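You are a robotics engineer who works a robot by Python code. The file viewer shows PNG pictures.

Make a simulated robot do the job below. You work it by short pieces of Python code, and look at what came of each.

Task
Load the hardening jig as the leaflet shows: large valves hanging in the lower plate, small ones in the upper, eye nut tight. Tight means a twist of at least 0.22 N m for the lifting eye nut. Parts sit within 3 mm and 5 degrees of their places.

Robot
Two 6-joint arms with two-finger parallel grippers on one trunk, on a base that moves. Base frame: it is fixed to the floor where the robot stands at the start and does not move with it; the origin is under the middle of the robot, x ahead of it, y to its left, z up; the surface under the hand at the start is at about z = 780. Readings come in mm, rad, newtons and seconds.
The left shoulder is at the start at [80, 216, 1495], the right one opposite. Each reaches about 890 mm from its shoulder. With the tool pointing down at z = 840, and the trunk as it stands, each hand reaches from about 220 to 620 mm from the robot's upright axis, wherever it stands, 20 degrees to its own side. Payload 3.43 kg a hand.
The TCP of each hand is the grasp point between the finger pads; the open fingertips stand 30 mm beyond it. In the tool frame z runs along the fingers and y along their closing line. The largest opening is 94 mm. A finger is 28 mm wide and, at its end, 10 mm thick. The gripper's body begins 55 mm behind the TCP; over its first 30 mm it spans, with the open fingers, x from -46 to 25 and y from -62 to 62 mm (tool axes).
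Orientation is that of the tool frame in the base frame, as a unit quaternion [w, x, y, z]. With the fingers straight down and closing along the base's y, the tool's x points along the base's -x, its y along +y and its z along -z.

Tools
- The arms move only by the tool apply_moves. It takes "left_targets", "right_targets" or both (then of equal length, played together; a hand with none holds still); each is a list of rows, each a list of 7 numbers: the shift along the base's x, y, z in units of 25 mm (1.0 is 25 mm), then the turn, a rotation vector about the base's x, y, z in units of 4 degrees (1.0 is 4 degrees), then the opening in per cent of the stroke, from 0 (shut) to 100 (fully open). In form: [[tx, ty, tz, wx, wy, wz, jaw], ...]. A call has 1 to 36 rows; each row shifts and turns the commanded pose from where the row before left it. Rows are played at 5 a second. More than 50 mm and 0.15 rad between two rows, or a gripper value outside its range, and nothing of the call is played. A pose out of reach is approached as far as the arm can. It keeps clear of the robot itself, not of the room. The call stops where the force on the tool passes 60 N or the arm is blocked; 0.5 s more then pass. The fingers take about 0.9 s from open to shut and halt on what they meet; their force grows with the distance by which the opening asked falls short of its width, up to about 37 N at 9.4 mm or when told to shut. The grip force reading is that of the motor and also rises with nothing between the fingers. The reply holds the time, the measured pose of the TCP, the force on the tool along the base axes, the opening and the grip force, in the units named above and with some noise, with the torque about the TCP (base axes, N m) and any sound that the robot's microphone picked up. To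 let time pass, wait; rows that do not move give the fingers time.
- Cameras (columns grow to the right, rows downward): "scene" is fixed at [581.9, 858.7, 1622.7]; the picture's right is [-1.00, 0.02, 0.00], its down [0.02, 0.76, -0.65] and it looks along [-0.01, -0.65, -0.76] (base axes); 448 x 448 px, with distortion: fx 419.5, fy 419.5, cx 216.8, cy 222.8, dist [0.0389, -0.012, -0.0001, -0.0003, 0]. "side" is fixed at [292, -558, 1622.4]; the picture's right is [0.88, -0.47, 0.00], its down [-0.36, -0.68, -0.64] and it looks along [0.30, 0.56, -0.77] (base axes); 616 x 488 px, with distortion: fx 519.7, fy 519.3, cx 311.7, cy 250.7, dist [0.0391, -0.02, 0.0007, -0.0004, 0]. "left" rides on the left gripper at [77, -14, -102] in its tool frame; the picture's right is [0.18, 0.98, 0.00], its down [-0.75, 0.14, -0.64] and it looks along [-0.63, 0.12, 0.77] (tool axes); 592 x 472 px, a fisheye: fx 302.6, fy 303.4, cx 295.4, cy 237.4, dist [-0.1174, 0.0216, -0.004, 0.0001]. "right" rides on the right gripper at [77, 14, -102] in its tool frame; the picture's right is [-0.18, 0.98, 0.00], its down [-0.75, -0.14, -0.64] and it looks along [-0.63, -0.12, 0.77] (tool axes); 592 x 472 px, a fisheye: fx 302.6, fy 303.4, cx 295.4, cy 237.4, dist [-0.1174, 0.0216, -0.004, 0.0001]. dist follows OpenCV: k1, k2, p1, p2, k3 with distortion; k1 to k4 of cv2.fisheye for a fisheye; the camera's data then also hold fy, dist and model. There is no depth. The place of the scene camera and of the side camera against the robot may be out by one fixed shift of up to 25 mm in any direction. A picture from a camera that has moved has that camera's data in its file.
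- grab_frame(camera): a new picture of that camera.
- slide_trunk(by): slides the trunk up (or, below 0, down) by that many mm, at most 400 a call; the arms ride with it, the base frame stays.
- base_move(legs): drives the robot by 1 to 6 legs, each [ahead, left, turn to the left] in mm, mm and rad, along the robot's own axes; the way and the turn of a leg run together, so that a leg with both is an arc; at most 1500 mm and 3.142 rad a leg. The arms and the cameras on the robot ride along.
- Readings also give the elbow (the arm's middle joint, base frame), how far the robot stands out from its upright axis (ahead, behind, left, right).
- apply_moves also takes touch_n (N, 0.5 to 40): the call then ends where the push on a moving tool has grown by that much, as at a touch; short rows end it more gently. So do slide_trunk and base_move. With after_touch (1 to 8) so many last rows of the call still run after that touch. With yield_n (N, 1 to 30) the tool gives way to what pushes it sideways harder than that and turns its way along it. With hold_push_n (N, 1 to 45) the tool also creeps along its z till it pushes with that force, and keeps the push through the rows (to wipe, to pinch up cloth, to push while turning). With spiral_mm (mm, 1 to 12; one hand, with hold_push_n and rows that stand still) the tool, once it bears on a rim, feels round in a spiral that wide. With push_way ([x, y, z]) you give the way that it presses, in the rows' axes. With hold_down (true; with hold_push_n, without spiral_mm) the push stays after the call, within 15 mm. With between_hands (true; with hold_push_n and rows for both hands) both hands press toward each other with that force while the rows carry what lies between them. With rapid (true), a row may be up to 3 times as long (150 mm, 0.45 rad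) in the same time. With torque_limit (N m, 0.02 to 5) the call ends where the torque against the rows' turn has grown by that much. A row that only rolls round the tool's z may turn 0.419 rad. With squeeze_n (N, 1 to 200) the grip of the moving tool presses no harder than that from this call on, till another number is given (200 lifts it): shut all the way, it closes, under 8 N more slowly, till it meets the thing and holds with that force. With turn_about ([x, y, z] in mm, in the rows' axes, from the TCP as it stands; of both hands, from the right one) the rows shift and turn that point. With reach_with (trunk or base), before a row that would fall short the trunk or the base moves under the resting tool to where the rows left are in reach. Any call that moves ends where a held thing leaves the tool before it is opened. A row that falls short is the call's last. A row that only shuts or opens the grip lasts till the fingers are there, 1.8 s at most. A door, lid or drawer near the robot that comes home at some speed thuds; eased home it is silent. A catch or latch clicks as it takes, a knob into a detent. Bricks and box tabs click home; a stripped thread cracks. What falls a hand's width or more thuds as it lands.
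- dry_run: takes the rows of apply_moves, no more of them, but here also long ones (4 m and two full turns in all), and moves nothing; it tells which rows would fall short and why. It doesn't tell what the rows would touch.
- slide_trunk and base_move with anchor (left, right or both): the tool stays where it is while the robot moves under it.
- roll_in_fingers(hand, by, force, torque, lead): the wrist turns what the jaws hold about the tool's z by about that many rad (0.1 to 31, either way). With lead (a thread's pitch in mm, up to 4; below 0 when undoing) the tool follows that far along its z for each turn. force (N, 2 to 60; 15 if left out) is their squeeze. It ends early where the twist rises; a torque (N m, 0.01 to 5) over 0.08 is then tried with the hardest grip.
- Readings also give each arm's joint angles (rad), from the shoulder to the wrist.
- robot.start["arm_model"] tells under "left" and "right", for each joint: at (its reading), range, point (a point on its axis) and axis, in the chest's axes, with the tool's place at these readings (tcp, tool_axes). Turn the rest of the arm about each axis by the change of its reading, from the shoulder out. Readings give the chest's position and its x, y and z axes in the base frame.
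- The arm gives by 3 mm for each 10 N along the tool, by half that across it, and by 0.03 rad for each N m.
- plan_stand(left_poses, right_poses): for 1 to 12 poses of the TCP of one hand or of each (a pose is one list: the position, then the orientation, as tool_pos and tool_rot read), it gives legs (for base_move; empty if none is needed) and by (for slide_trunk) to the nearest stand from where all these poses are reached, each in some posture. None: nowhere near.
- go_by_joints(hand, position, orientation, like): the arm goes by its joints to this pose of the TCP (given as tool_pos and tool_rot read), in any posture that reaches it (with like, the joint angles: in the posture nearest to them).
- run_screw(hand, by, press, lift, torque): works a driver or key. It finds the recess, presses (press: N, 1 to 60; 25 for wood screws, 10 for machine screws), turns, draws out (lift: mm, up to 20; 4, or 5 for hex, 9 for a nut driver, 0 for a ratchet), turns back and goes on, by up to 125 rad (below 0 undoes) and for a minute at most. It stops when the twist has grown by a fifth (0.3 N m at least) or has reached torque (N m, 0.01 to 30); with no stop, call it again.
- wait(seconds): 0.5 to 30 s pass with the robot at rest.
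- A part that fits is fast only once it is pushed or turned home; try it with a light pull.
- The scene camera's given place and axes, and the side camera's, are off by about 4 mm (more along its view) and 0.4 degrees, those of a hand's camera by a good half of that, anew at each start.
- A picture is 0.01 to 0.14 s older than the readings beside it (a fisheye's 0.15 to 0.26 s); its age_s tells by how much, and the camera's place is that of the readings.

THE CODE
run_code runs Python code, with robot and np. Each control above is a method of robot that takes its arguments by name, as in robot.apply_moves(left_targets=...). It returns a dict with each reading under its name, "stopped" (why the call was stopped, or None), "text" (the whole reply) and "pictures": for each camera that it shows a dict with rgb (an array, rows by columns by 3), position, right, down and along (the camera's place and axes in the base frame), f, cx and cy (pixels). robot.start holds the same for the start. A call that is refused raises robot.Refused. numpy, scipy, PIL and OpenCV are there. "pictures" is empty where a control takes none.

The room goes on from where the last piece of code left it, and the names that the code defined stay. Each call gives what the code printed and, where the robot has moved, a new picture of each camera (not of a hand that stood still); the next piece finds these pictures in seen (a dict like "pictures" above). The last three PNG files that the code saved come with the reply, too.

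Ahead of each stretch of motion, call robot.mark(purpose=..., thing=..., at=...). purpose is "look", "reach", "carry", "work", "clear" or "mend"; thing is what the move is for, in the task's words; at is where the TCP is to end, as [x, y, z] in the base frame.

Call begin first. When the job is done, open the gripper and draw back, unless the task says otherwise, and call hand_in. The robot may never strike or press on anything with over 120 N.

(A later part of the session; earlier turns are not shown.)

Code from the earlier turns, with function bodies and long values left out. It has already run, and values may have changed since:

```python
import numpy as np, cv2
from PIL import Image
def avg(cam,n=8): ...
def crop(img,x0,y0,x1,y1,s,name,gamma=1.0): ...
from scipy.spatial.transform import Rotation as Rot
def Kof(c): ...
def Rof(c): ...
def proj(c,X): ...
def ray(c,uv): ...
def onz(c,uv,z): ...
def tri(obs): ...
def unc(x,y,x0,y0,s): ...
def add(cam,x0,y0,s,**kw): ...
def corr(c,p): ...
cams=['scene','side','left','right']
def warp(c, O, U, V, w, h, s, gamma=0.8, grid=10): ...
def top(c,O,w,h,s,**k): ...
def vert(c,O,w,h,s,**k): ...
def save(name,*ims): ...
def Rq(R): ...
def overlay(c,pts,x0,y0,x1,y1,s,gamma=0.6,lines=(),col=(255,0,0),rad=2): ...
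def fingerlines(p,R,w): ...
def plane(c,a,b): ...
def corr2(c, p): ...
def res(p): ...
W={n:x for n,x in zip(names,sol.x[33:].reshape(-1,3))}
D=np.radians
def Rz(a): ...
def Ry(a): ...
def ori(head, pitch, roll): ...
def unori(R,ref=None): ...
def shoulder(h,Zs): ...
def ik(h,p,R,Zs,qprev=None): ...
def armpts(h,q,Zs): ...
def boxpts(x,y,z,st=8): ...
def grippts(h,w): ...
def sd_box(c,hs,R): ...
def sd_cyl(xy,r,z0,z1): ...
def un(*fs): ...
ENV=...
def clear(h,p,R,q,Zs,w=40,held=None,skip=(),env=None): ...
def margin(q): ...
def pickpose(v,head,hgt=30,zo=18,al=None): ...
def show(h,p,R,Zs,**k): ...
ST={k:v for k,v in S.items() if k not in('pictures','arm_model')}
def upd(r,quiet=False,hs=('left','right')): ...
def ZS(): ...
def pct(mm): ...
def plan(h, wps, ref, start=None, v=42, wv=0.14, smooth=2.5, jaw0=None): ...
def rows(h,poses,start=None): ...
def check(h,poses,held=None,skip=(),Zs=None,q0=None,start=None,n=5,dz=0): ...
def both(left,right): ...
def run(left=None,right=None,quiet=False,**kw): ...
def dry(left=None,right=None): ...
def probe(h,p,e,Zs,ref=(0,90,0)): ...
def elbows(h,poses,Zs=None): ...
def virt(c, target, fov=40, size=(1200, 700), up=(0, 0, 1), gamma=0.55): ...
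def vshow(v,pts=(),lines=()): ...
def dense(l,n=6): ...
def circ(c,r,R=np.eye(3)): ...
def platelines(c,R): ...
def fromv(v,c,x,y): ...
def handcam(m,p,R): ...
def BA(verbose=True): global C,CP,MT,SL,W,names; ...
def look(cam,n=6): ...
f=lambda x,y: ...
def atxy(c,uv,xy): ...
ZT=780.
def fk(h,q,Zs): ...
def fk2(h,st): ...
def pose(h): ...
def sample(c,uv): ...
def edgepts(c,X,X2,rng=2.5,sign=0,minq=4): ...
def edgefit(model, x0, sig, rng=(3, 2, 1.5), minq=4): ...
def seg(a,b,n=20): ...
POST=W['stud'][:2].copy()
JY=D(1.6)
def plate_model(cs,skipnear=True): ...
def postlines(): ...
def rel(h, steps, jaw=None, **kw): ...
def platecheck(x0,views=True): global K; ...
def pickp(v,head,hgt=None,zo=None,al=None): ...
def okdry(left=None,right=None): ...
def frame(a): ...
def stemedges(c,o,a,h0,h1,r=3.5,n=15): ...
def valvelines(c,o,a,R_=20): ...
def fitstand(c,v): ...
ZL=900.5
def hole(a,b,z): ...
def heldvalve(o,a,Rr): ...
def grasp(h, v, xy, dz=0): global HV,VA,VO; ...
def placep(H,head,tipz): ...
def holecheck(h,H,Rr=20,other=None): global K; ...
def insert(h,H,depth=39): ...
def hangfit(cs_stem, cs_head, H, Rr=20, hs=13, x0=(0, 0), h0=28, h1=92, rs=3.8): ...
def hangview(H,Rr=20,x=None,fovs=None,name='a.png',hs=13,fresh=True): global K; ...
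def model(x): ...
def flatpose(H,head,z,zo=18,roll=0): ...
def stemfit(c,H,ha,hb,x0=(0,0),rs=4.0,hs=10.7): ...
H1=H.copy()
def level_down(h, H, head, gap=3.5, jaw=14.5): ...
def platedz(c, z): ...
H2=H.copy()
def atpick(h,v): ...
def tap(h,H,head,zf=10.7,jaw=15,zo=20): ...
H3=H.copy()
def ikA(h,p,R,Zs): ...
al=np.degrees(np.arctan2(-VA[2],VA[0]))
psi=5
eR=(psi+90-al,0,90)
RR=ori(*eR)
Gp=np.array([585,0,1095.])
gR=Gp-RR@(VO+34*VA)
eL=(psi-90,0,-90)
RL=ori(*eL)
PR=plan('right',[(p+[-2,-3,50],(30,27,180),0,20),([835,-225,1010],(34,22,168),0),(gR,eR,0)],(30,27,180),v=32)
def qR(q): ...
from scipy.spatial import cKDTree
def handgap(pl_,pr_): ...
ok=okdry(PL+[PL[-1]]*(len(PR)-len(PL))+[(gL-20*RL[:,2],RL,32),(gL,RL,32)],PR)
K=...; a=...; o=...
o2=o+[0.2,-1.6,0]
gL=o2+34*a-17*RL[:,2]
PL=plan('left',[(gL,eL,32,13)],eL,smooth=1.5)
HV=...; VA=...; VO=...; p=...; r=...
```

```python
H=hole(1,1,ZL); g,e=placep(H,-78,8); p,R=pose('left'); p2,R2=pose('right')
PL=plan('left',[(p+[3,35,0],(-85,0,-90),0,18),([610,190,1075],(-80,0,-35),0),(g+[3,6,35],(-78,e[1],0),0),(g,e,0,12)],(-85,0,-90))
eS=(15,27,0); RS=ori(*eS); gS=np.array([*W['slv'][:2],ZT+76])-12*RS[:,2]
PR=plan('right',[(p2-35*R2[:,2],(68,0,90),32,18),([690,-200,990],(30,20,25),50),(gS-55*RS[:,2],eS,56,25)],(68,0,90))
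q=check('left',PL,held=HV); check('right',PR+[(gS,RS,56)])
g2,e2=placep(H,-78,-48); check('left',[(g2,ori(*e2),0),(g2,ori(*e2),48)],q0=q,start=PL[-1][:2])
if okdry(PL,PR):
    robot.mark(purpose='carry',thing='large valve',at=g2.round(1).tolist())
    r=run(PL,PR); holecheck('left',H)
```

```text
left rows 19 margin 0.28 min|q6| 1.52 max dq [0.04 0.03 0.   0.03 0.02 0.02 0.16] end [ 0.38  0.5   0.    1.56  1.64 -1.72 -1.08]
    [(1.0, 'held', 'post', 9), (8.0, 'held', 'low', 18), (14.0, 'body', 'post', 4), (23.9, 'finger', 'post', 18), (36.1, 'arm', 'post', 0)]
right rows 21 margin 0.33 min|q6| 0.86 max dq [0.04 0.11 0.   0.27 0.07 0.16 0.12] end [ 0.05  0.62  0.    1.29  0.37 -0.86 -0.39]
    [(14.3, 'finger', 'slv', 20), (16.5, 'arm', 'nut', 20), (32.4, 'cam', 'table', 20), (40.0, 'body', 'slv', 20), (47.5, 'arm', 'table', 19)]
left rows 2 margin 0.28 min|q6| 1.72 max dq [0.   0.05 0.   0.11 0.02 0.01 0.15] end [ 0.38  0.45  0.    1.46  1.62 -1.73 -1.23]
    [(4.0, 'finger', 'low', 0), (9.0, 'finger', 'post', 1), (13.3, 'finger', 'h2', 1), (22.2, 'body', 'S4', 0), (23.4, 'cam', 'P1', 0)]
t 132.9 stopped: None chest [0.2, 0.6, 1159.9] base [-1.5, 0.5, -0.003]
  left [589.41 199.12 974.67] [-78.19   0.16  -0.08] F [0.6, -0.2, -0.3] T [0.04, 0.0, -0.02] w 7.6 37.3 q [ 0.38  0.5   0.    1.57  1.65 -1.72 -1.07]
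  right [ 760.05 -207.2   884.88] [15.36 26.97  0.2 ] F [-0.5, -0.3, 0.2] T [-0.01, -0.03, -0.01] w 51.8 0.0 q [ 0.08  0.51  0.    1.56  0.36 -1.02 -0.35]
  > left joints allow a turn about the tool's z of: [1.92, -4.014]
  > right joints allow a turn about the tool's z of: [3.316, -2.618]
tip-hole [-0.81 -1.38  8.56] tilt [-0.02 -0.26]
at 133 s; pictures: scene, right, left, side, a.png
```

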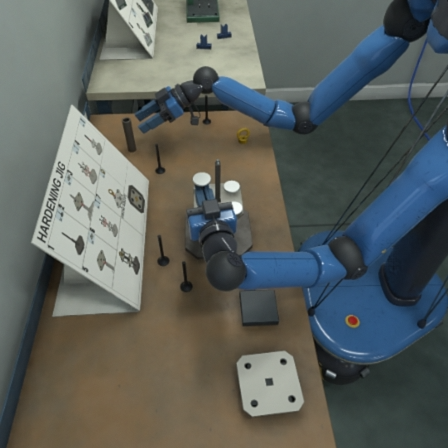

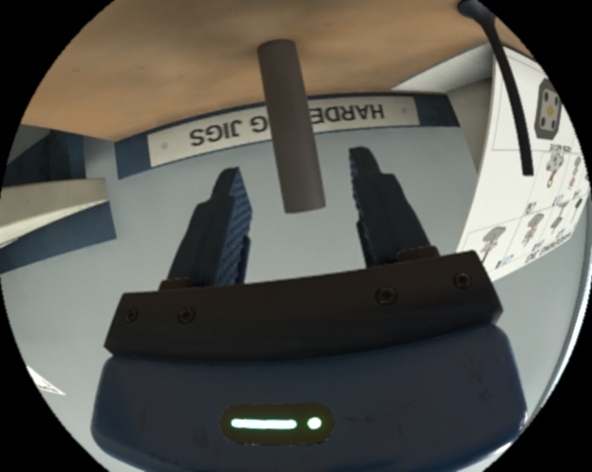

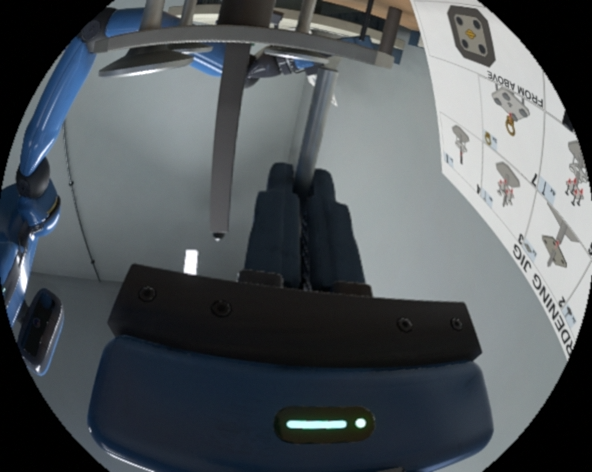

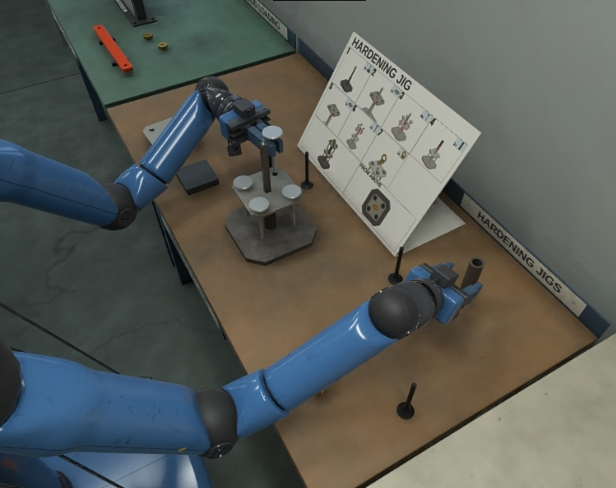

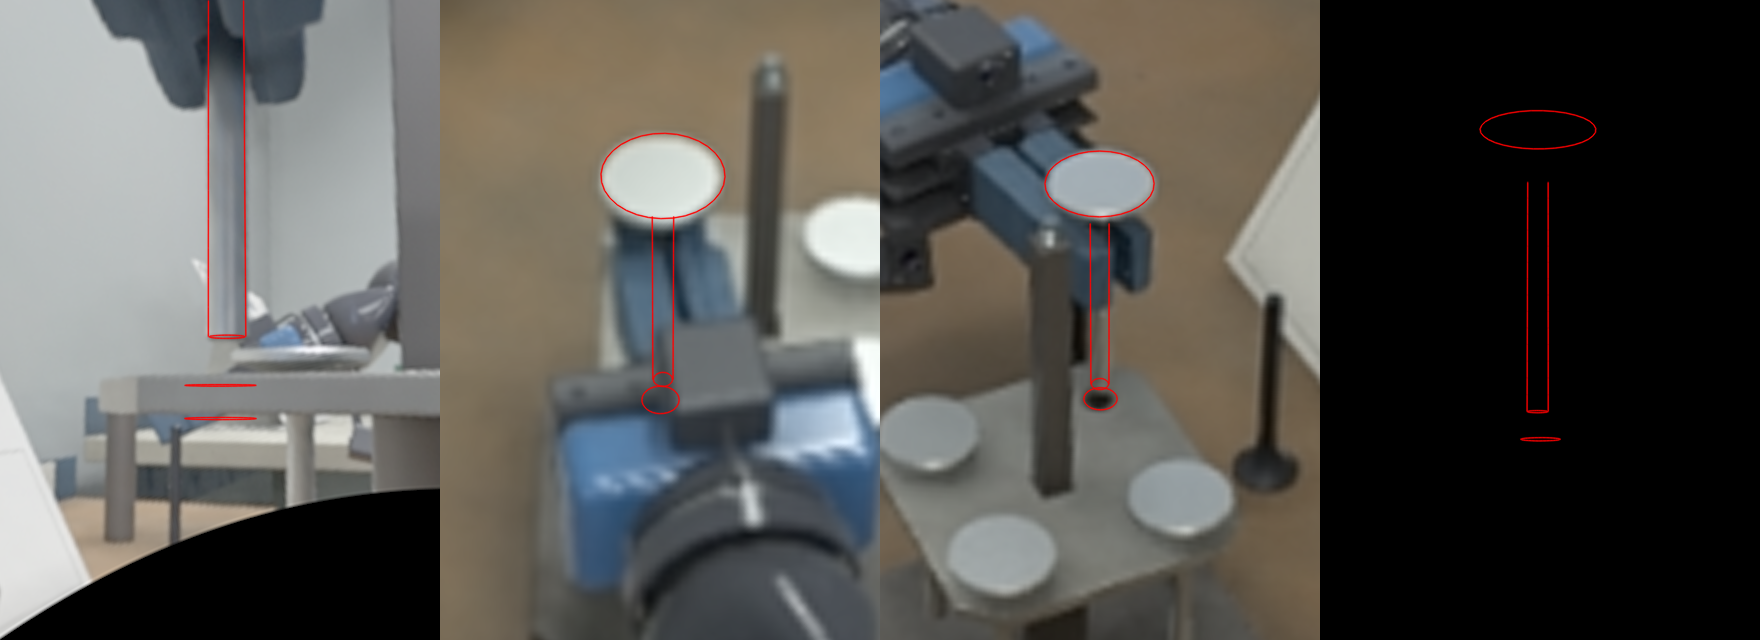

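```python
r=insert('left',H,48)
if not r['stopped']:
    r=rel('left',[[0,0,0]]*4,jaw=[15,48,48,48])
    r=upd(robot.wait(seconds=0.6),True)
    hangview(H,hs=10.7)
    print(hangfit([(K['left'],28,70)],[K['side']],H,x0=(0,0),rs=4,hs=10.7)[:3])
```

```text
t 135.8 stopped: None chest [0.3, 0.7, 1160.0] base [-1.5, 0.5, -0.003]
  left [590.13 200.52 916.95] [-78.35   0.15  -0.09] F [-0.8, 0.8, 0.4] T [0.02, -0.01, 0.01] w 7.6 36.8 q [ 0.38  0.45  0.    1.45  1.62 -1.74 -1.23]
t 138.0 stopped: None chest [0.1, 0.6, 1160.0] base [-1.5, 0.5, -0.003]
  left [589.02 201.25 918.27] [-78.18   0.15  -0.12] F [0.2, 0.5, 0.3] T [0.0, -0.03, -0.01] w 44.8 0.0 q [ 0.38  0.45  0.    1.46  1.62 -1.74 -1.23]
(array([ 0.49,  2.2 , -1.3 , -0.33, 11.16]), np.float64(0.13311820153058987), [24, 18, 26])
at 139 s; pictures: scene, left, side, a.png
```

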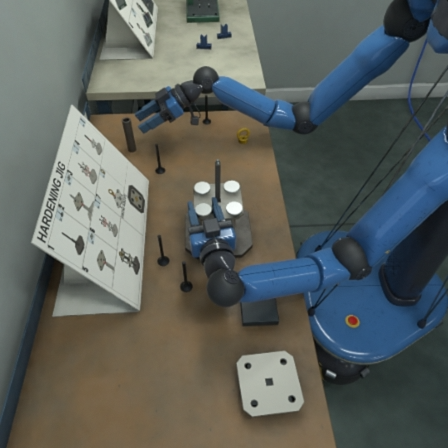

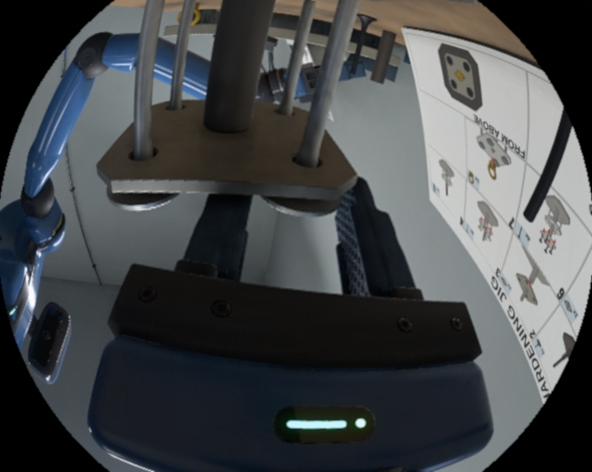

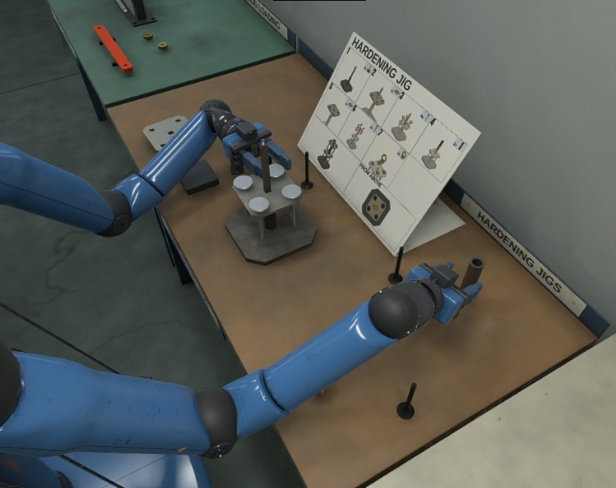

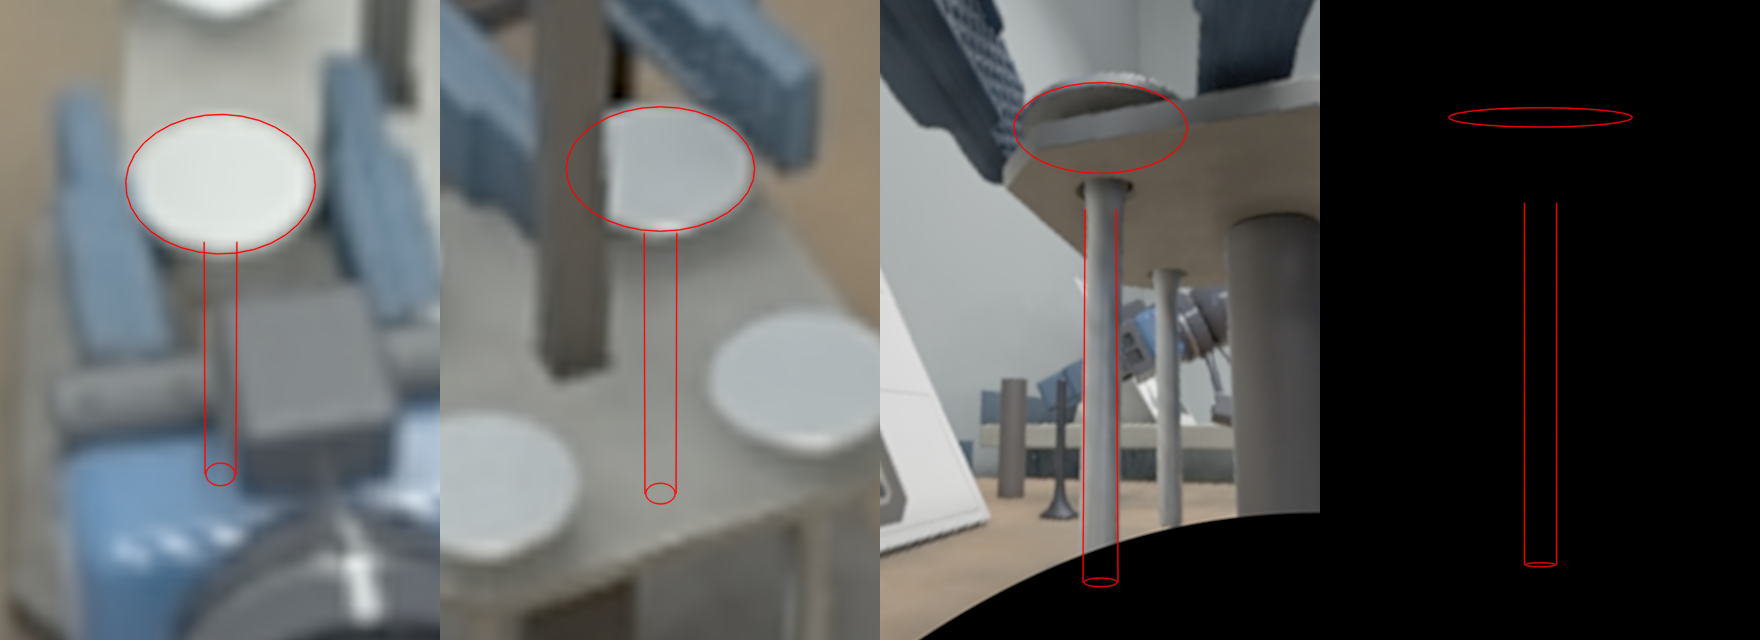

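```python
H4=H.copy()
for Hh in (H1,H2,H3,H4): print(hangfit([],[K['scene'],K['side']],Hh,x0=(0,0),rs=4,hs=10.7)[:2])
x=hangfit([(K['left'],28,70)],[K['scene'],K['side']],H,x0=(0,1),rs=4,hs=10.7)[0]; print(x)
if np.hypot(x[0],x[1]+1)>1.8:
    r=tap('left',H,-78); hangview(H,hs=10.7); print(platedz(K['left'],ZL))
```

```text
(array([-0.28, -0.76,  0.43,  0.11, 10.33]), np.float64(0.10280081675734867))
(array([-0.08,  0.02, -0.34, -0.48, 10.62]), np.float64(0.1884617468314292))
(array([-1.67,  0.13,  0.58, -0.62, 10.31]), np.float64(0.17414193189474667))
(array([ 0.2 ,  2.09, -0.63,  0.41, 10.32]), np.float64(0.1785627783636476))
[ 0.25  2.33 -1.38  0.31 10.43]
  > left joints allow a turn about the tool's z of: [1.745, -4.189]
t 141.9 stopped: stopped in row 5 (left hand): the force on the tool changed by as much as was asked; the commanded pose now lies on the row's line, as far along as the tool got chest [-0.1, 0.6, 1160.0] base [-1.5, 0.5, -0.003]
  left [591.19 202.89 925.67] [-77.92   0.15   0.16] F [-0.6, 0.1, 1.9] T [-0.05, -0.02, 0.0] w 13.9 0.1 q [ 0.38  0.46  0.    1.46  1.63 -1.73 -1.22]
  > stopped in row 5 (left hand): the force on the tool changed by as much as was asked; the commanded pose now lies on the row's line, as far along as the tool got
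(array([-0.62, -0.05,  0.95]), np.float64(0.2154470680218171))
at 142 s; pictures: scene, left, side, a.png
```

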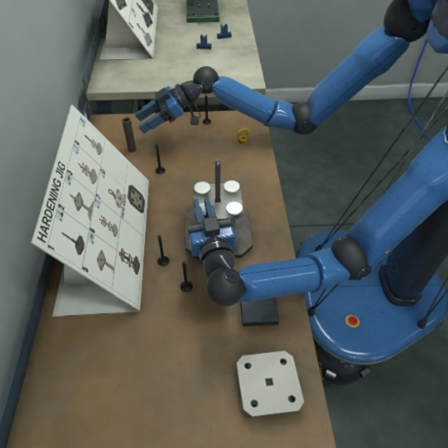

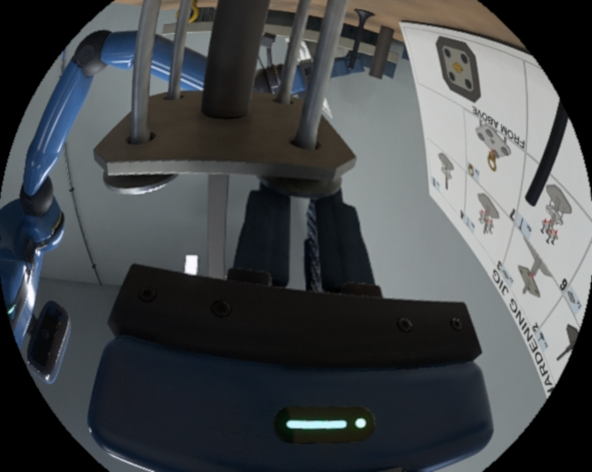

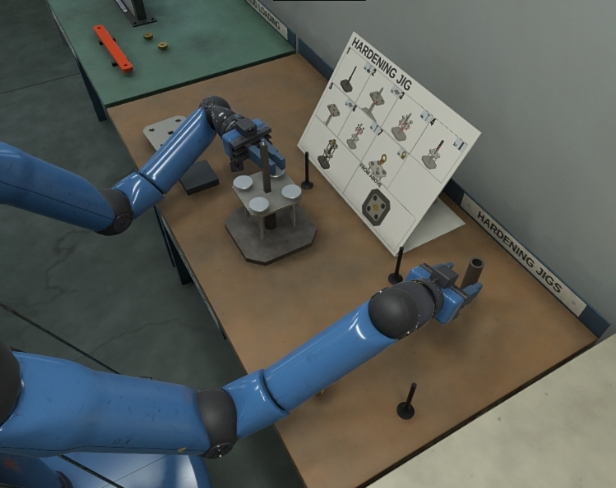

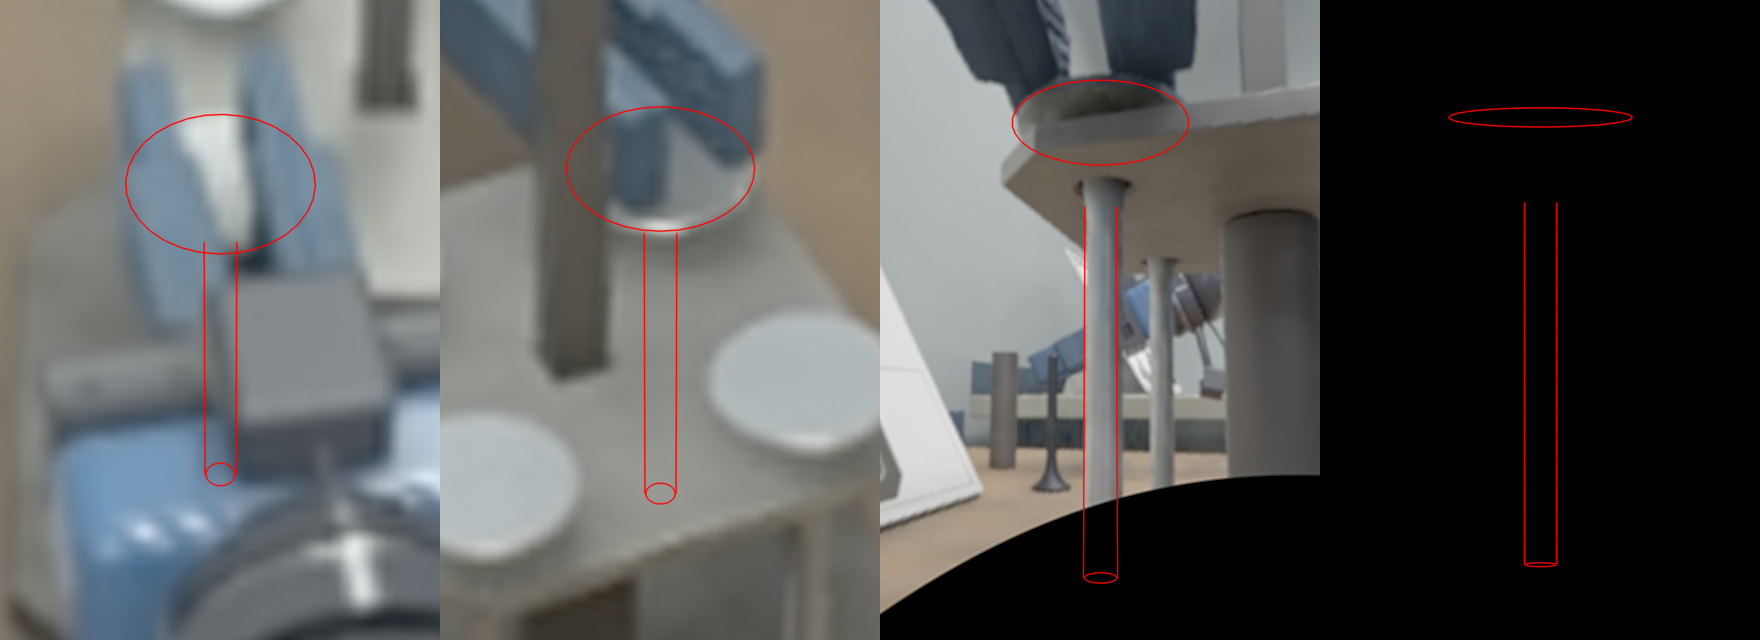

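```python
ENV['h4']=un(sd_cyl(H4,20,905,911.3),sd_cyl(H4,5,812,911))
def cylfit(items,x0,sig,r):
    # items: (camera, z from, z to); x: centre xy at z0, tilt xy (deg), radius
    def model(x):
        a=np.array([np.tan(D(x[2])),np.tan(D(x[3])),1.]); a/=np.linalg.norm(a); o=np.array([x[0],x[1],x0[2]])
        return [(c,X,X2,0) for c,z0,z1 in items for X,X2 in stemedges(c,o,a,z0-x0[2],z1-x0[2],x[4],25)]
    return edgefit(model,[x0[0],x0[1],0,0,r],sig,rng=(4,2.5,1.5),minq=2)
cr=look('right',6); cs=look('side',6); cc=look('scene',6)
x,err,n=cylfit([(cr,785,885),(cs,790,875),(cc,790,875)],[*W['slv'][:2],856],[2,2,.1,.1,.5],12); print(x,err,n)
xr=cylfit([(cr,785,885)],[x[0],x[1],856],[1,1,.1,.1,.5],12); print(xr)
save('b.png',vert(cr,[x[0],x[1],835],60,140,6))
SXY=np.array(xr[0][:2]); gS=np.array([*SXY,ZT+76])-12*RS[:,2]
p,R=pose('left')
PL=plan('left',[(p+[0,4,22],(-78,0,0),15,12),(p+[-12,55,45],(-76,0,-4),16,25),([520,370,1010],(-66,0,-25),pct(16))],(-78,0,0),smooth=2)
PR=plan('right',[(gS,eS,50,12)],eS,smooth=1.5)
check('left',PL); check('right',PR)
```

```text
[ 818.87 -193.17   -0.01   -0.     12.69] 0.1844004971191661 [23, 25, 23, 16, 25, 25]
(array([ 818.81, -193.22,    0.  ,   -0.01,   12.69]), np.float64(0.09758539044864155), [23, 25])
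left rows 10 margin 0.15 min|q6| 1.73 max dq [0.08 0.01 0.   0.04 0.03 0.02 0.15] end [ 0.76  0.51  0.    1.65  1.77 -1.85 -0.51]
    [(1.6, 'finger', 'h4', 0), (12.9, 'finger', 'low', 0), (23.2, 'finger', 'post', 0), (27.2, 'body', 'S4', 0), (28.0, 'arm', 'table', 0)]
right rows 7 margin 1.00 min|q6| 0.86 max dq [0.01 0.02 0.   0.05 0.   0.03 0.01] end [ 0.05  0.62  0.    1.28  0.37 -0.86 -0.39]
    [(10.0, 'finger', 'slv', 6), (16.6, 'arm', 'nut', 6), (32.4, 'cam', 'table', 6), (40.1, 'body', 'slv', 6), (47.0, 'arm', 'table', 0)]
at 142 s; pictures: b.png
```

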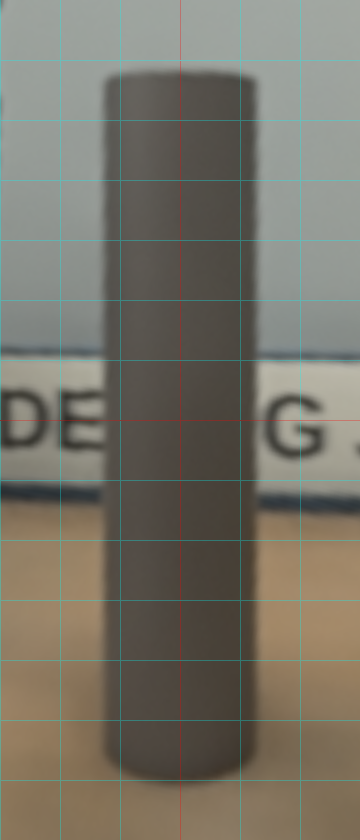

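```python
robot.mark(purpose='reach',thing='spacer sleeve',at=gS.round(1).tolist())
r=run(PL,PR)
cr=look('right',4); xr=cylfit([(cr,790,840)],[*SXY,856],[1.5,1.5,.1,.1,.05],12.69)[0]; p,R=pose('right')
t=R.T@(np.array([xr[0],xr[1],856])-p); print(xr,t)
if not r['stopped'] and abs(t[1])<3:
    r=rel('right',[list(R[:,1]*t[1]),[0,0,0]],jaw=[36,0])
    SO=R.T@(np.array([xr[0],xr[1],ZT])-p); SO[1]=0; SA=R.T@[0,0,1.]; SA[1]=0
    HS=np.vstack([circ(SO+SA*h,12.5,frame(SA))[::3] for h in np.linspace(0,111,10)])
    eS=(15,np.degrees(np.arctan2(-SA[2],-SA[0])),0); RS=ori(*eS); print(eS,SO)
    g=np.array([*POST,1028.5])-RS@SO; p,R=pose('right')
    PR=plan('right',[(p+[-3,0,50],eS,0,20),([740,-120,1060],eS,0),(g+[22,-35,24],eS,0),(g+[0,0,12],eS,0,18),(g,eS,0,10)],eS,v=36,smooth=2)
    check('right',PR,held=HS,skip=('slv',)); print(okdry(None,PR))
```

```text
t 144.3 stopped: None chest [0.1, 0.6, 1160.0] base [-1.5, 0.5, -0.003]
  left [ 519.22  370.32 1010.01] [-66.25   0.04 -24.93] F [-0.1, -0.5, 0.5] T [0.02, 0.01, 0.01] w 17.1 0.0 q [ 0.77  0.52  0.    1.65  1.77 -1.86 -0.51]
  right [ 808.81 -195.    860.25] [15.24 27.    0.27] F [-0.4, -0.4, -0.2] T [-0.02, 0.01, 0.0] w 48.7 0.1 q [ 0.05  0.62  0.    1.28  0.38 -0.86 -0.39]
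  > left joints allow a turn about the tool's z of: [2.443, -3.491]
  > right joints allow a turn about the tool's z of: [3.316, -2.618]
[ 818.53 -192.22    0.     -0.05   12.69] [-0.8   0.13 10.94]
t 145.4 stopped: None chest [0.0, 0.7, 1160.0] base [-1.5, 0.5, -0.003]
  right [ 807.58 -194.47  860.63] [15.19 26.77  0.21] F [1.1, -0.1, 1.7] T [-0.03, -0.04, -0.01] w 25.4 37.0 q [ 0.05  0.62  0.    1.28  0.38 -0.85 -0.39]
(15, np.float64(27.002441743865138), 0) [66.91  0.   45.45]
right rows 22 margin 0.26 min|q6| 0.85 max dq [0.08 0.03 0.   0.09 0.07 0.09 0.05] end [-0.82  0.75  0.    2.   -0.5  -1.71  0.2 ]
    [(2.9, 'held', 'table', 0), (5.3, 'held', 'post', 21), (16.8, 'arm', 'nut', 0), (33.5, 'cam', 'table', 0), (57.1, 'finger', 'table', 0)]
True
at 145 s; pictures: scene, right, left, side
```

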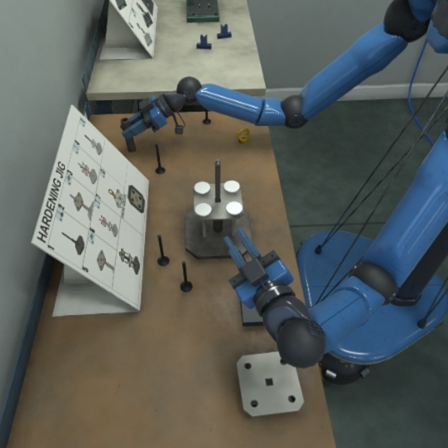

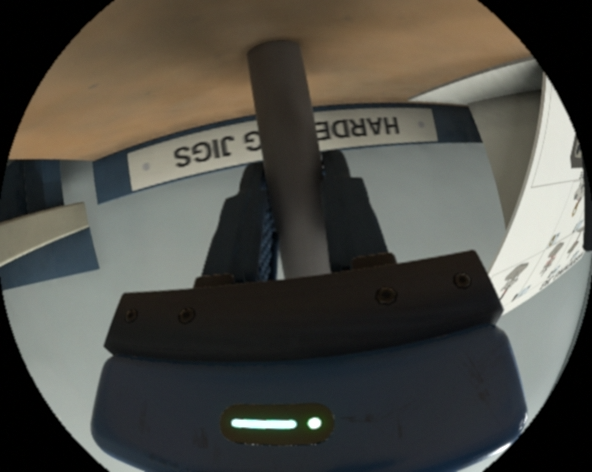

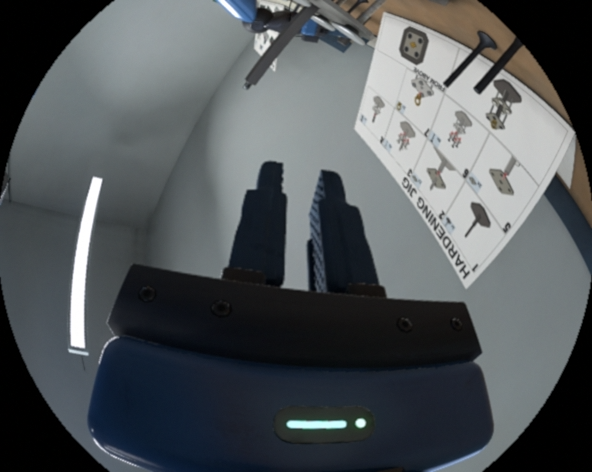

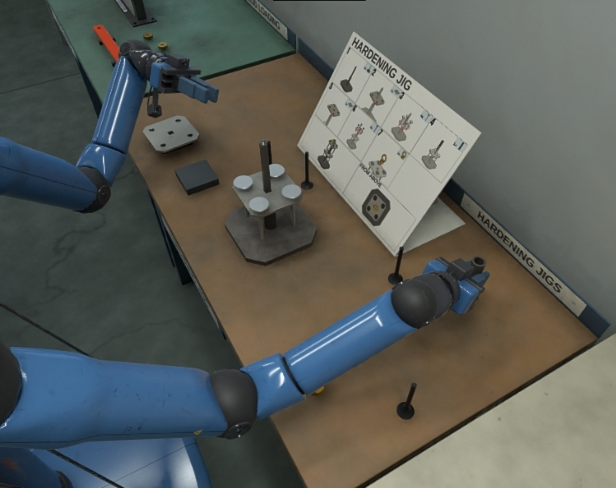

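```python
robot.mark(purpose='carry',thing='spacer sleeve',at=(g-[0,0,128]).round(1).tolist())
r=run(None,PR)
def sleevecheck(zb):
    global K
    K={c:look(c,6) for c in cams}; p,R=pose('right'); o=p+R@SO; a=R@SA; print('sleeve by hand',o,np.degrees(a[:2]))
    ims=[vert(K[c],[*POST,zb+20],50,130,7,gamma=.7) for c in cams]; save('a.png',*ims)
    for c in cams:
        d=np.array([*POST,0])-K[c]['position']; d[2]=0; d/=np.linalg.norm(d); s=np.array([d[1],-d[0],0]); out=[]
        for z0,z1,rr in ((985,1005,6*(abs(s@Rz(JY)[:,0])+abs(s@Rz(JY)[:,1]))),(zb+12,zb+30,12.6),(zb+35,zb+55,12.6)):
            def model(x): return [(K[c],*seg(np.array([*POST,z0])+s*(x[0]+sg*x[1]),np.array([*POST,z1])+s*(x[0]+sg*x[1]),15),0) for sg in (1,-1)]
            x,err,n=edgefit(model,[0,rr],[3,1],rng=(3.5,2,1.5),minq=2); out.append(x)
        print(c,s[:2],np.array(out).ravel())
sleevecheck(1028.5)
```

```text
t 150.1 stopped: None chest [0.4, 0.8, 1160.0] base [-1.5, 0.5, -0.003]
  right [ 549.8   143.53 1110.56] [15.01 27.35 -0.14] F [-0.2, 0.3, -2.1] T [-0.03, 0.0, 0.02] w 25.4 36.6 q [-0.81  0.76  0.    2.   -0.49 -1.72  0.2 ]
  > right joints allow a turn about the tool's z of: [2.793, -3.142]
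sleeve by hand [ 559.14  145.87 1030.25] [0.3  0.21]
scene [-1.    0.02] [-0.06  6.1  -3.72 12.59 -4.43 12.93]
side [ 0.93 -0.36] [ 3.27 10.23  4.15 12.61  5.06 12.47]
left [-0.93 -0.38] [ 1.25  7.22 -1.57 12.51 -2.68 12.48]
right [ 0.18 -0.98] [ 0.19  6.45  1.27 12.54  1.25 12.44]
at 150 s; pictures: scene, right, side, a.png
```

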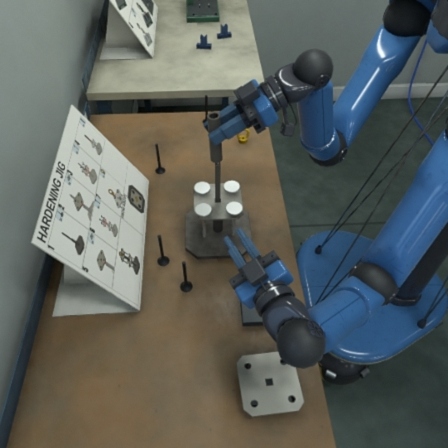

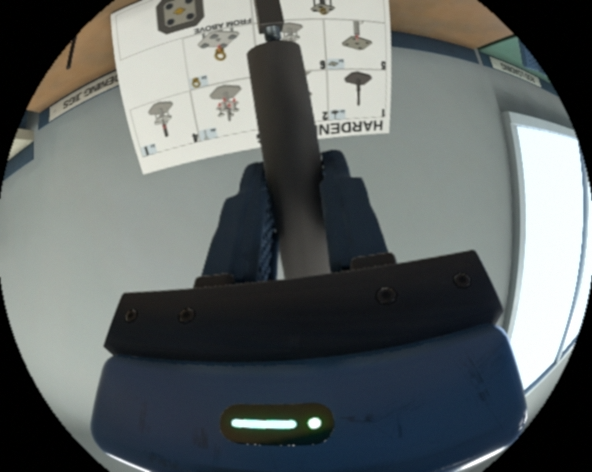

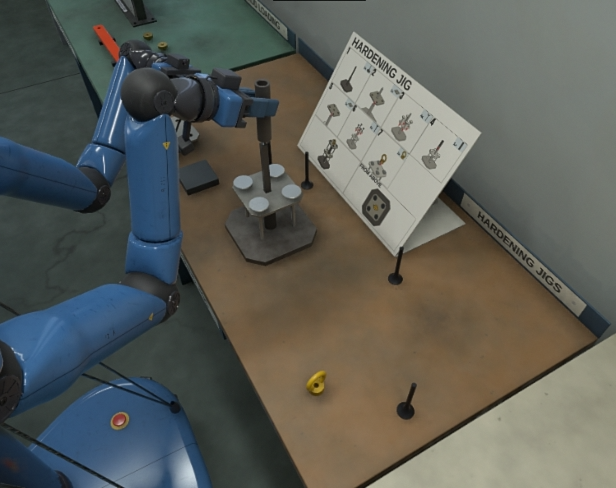

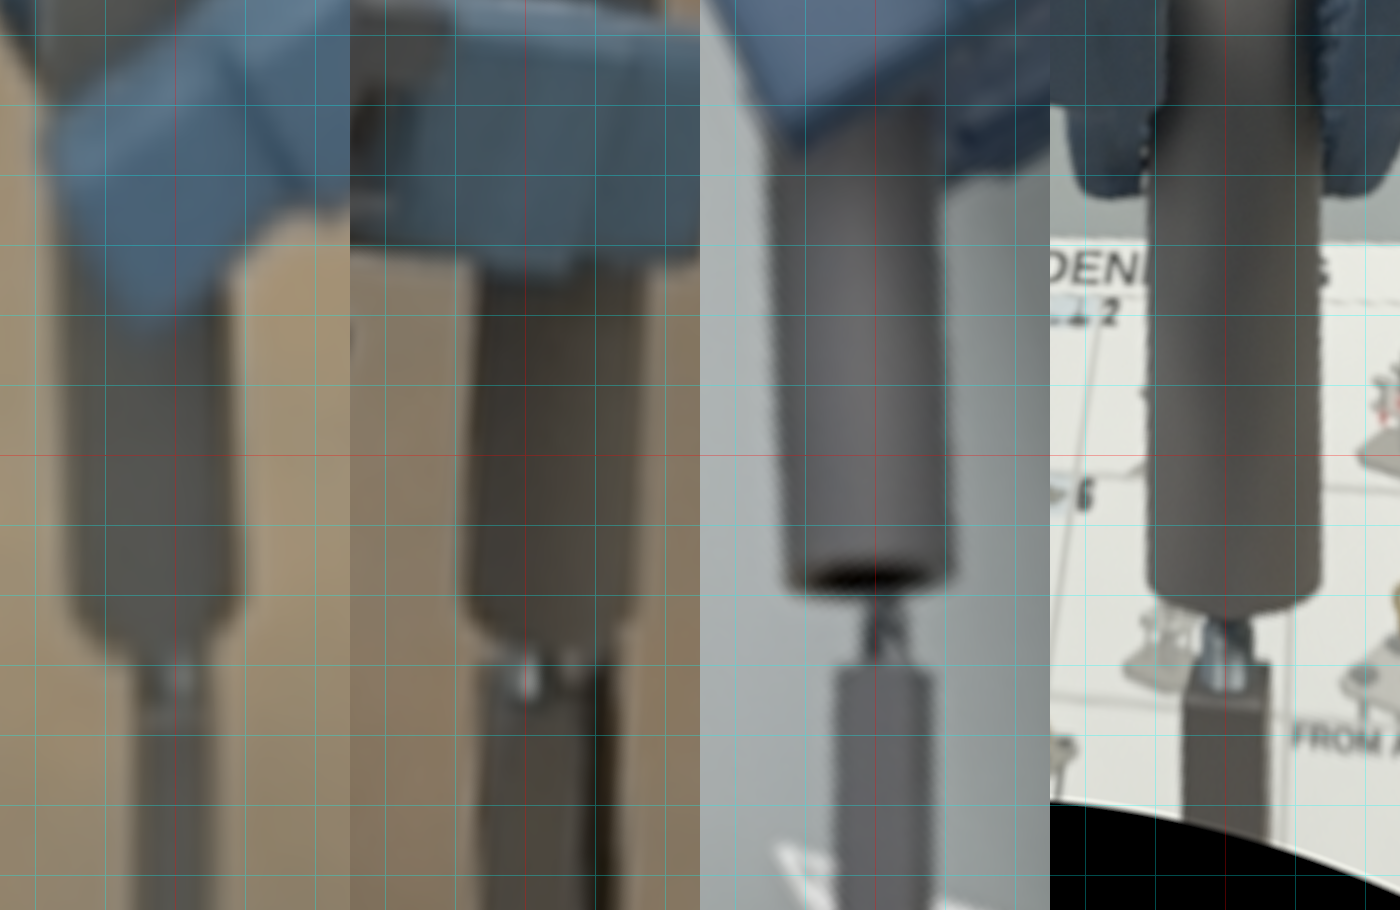

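```python
w_=-2.75*np.array([-0.259,0.966,0])
r=rel('right',[[-3.2,-0.2,-2,*(w_/2)],[-3.1,-0.2,-3,*(w_/2)],[0,0,-4]])
sleevecheck(1022)
```

```text
t 151.1 stopped: None chest [0.3, 0.8, 1159.9] base [-1.5, 0.5, -0.003]
  right [ 543.16  144.81 1101.04] [15.08 24.65 -0.2 ] F [0.9, -0.1, -2.4] T [0.0, 0.02, 0.01] w 25.4 37.5 q [-0.83  0.71  0.    2.03 -0.52 -1.66  0.21]
sleeve by hand [ 556.15  148.08 1021.27] [-2.31 -0.44]
scene [-1.    0.02] [-0.12  6.02 -0.01 12.36  0.23 12.59]
side [ 0.93 -0.36] [ 3.29 10.22  0.34 12.54  0.27 12.69]
left [-0.92 -0.38] [ 1.38  7.19  1.42 12.61  1.43 12.53]
right [ 0.17 -0.99] [-1.07  6.37 -1.36 12.85 -1.29 12.87]
at 151 s; pictures: scene, right, side, a.png
```

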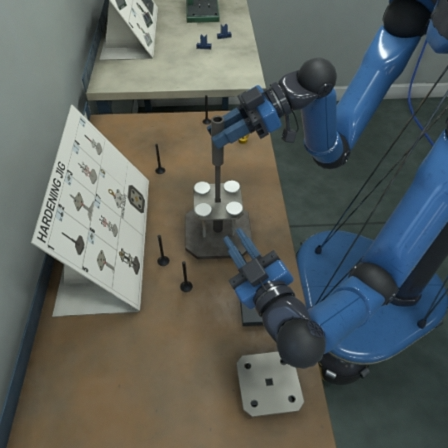

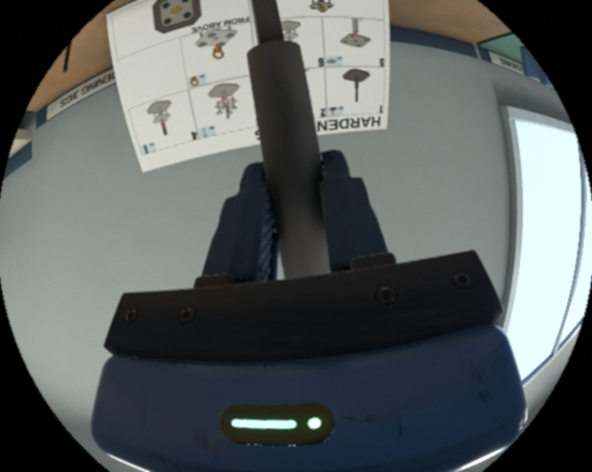

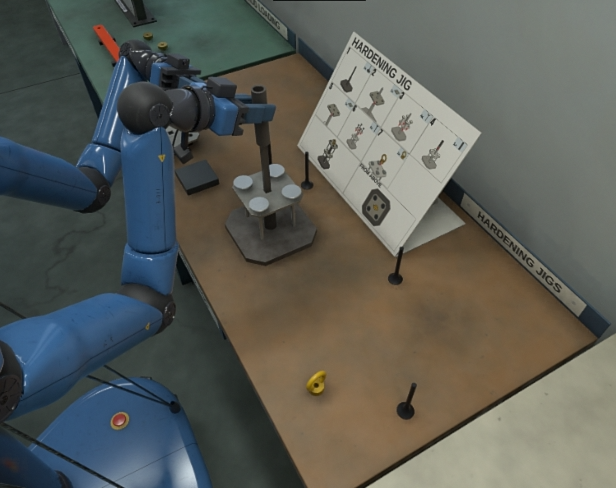

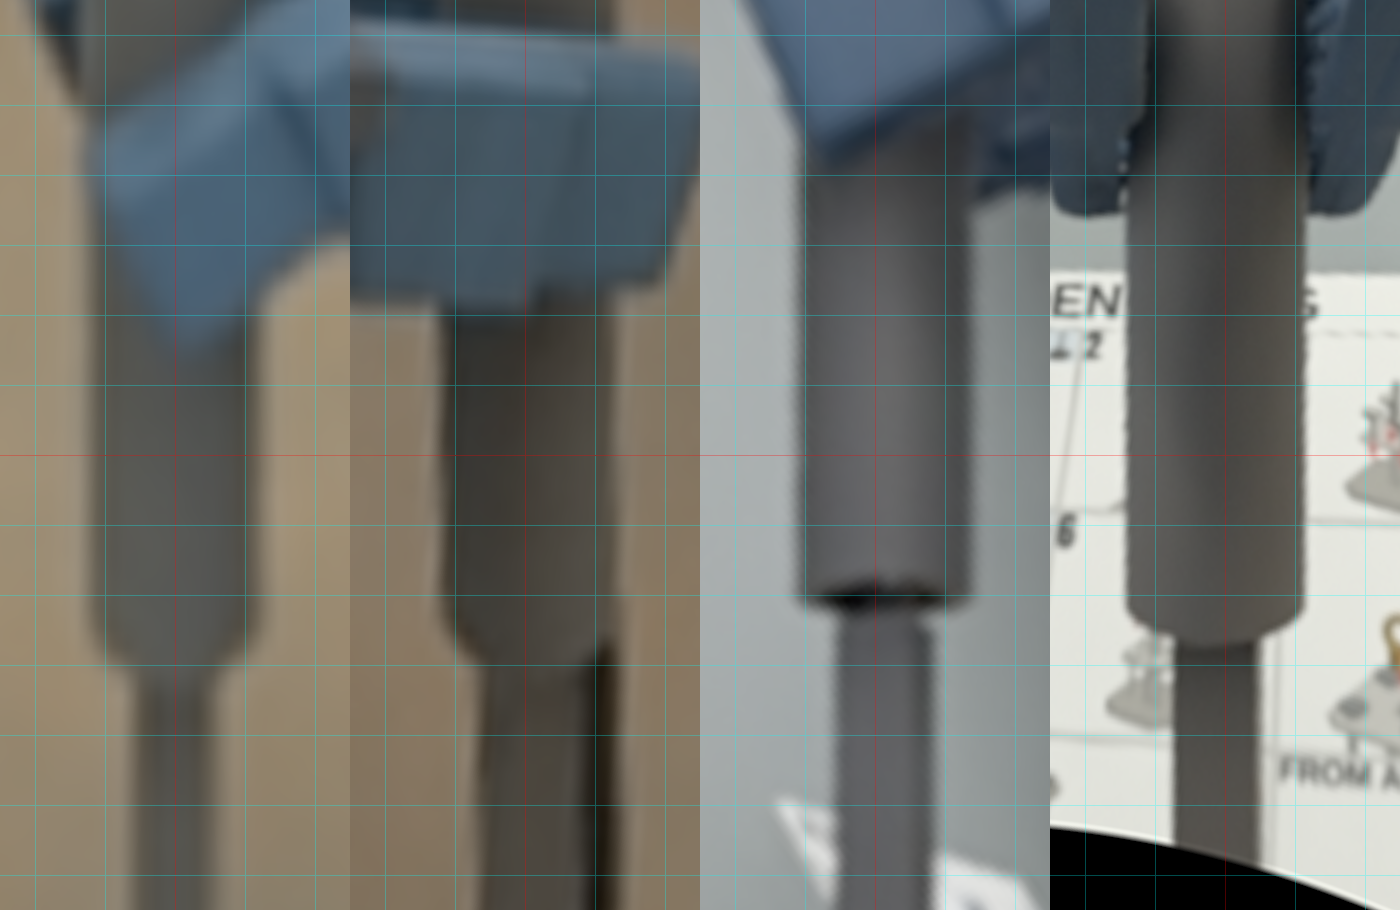

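```python
p,R=pose('right'); check('right',[(p-[0,0,z],R,27) for z in (40,80,122)],skip=('slv',))
r=rel('right',[[0,-0.2,-3],[0,0,-3],[0,0,-3]]+[[0,0,-5]]*21+[[0,0,-2]]*5,touch_n=5)
```

```text
right rows 3 margin 0.43 min|q6| 1.39 max dq [0.   0.1  0.   0.03 0.01 0.1  0.06] end [-0.83  0.44  0.    2.   -0.52 -1.39  0.36]
    [(2.8, 'finger', 'post', 1), (43.9, 'finger', 'h1', 2), (45.9, 'finger', 'h2', 2), (45.9, 'finger', 'h4', 2), (46.7, 'body', 'post', 2)]
t 157.5 stopped: stopped in row 29 (right hand): the force on the tool changed by as much as was asked; the commanded pose now lies on the row's line, as far along as the tool got chest [0.1, 0.7, 1159.9] base [-1.5, 0.5, -0.003]
  right [543.94 143.98 980.88] [15.17 24.68 -0.13] F [0.0, -0.2, -2.0] T [0.01, 0.01, 0.03] w 25.4 37.0 q [-0.83  0.44  0.    2.   -0.52 -1.4   0.36]
  > stopped in row 29 (right hand): the force on the tool changed by as much as was asked; the commanded pose now lies on the row's line, as far along as the tool got
at 157 s; pictures: scene, right, side
```

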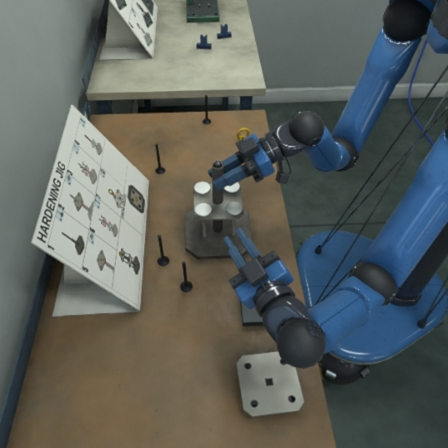

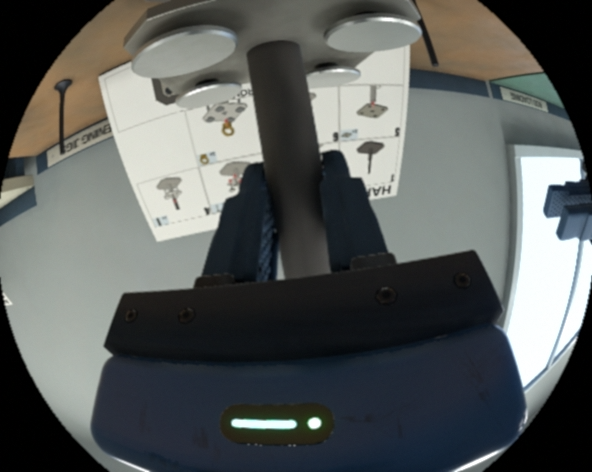

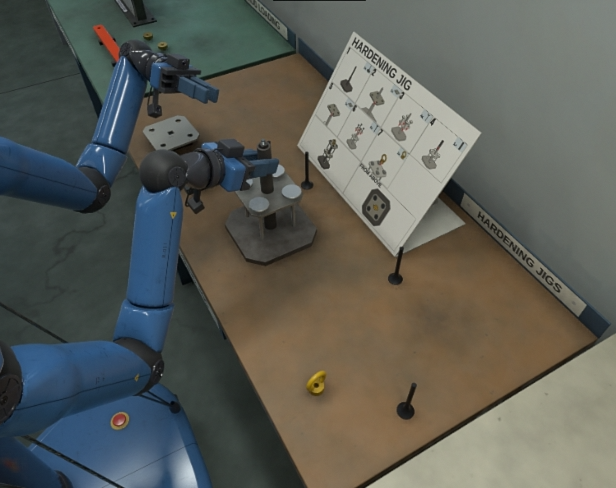

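```python
ENV['slv']=sd_cyl(POST,12.7,900,1012)
p,R=pose('right')
PR=plan('right',[(p-45*R[:,2],(15,24.7,0),50,18),([520,0,985],(20,20,80),44),([600,-100,905],(22,11,180),36)],(15,24.7,0),jaw0=50,smooth=2)
eP=(5.75,0,-90); RP=ori(*eP); gP=np.array([*W['P2c'][:2],805.4])-72*RP[:,2]
PL=plan('left',[([400,520,900],(-8,0,-82),pct(16)),(gP-32*RP[:,2]+[0,0,22],eP,pct(16),25),(gP-30*RP[:,2]+[0,0,1],eP,pct(16),10)],(-66,0,-25),smooth=2)
check('right',PR); check('left',PL); print(elbows('left',PL)[:,1].min(),elbows('right',PR)[:,1].max(),okdry(PL,PR))
```

```text
right rows 27 margin 0.16 min|q6| 0.82 max dq [0.04 0.03 0.   0.05 0.05 0.05 0.12] end [-0.12  0.04  0.    2.12  0.36 -0.82  2.84]
    [(10.4, 'finger', 'slv', 0), (14.6, 'finger', 'post', 0), (45.6, 'finger', 'h1', 0), (46.8, 'body', 'slv', 0), (46.9, 'finger', 'h2', 0)]
left rows 18 margin 0.15 min|q6| 1.21 max dq [0.05 0.05 0.   0.05 0.03 0.06 0.09] end [ 1.3  -0.13  0.    1.85  1.51 -1.21  0.16]
    [(3.4, 'finger', 'table', 17), (14.0, 'finger', 'P2', 17), (41.5, 'body', 'table', 14), (74.2, 'body', 'P2', 11), (75.2, 'cam', 'table', 17)]
204.8004400577717 -77.11978472572312 True
at 157 s; pictures: scene, side
```

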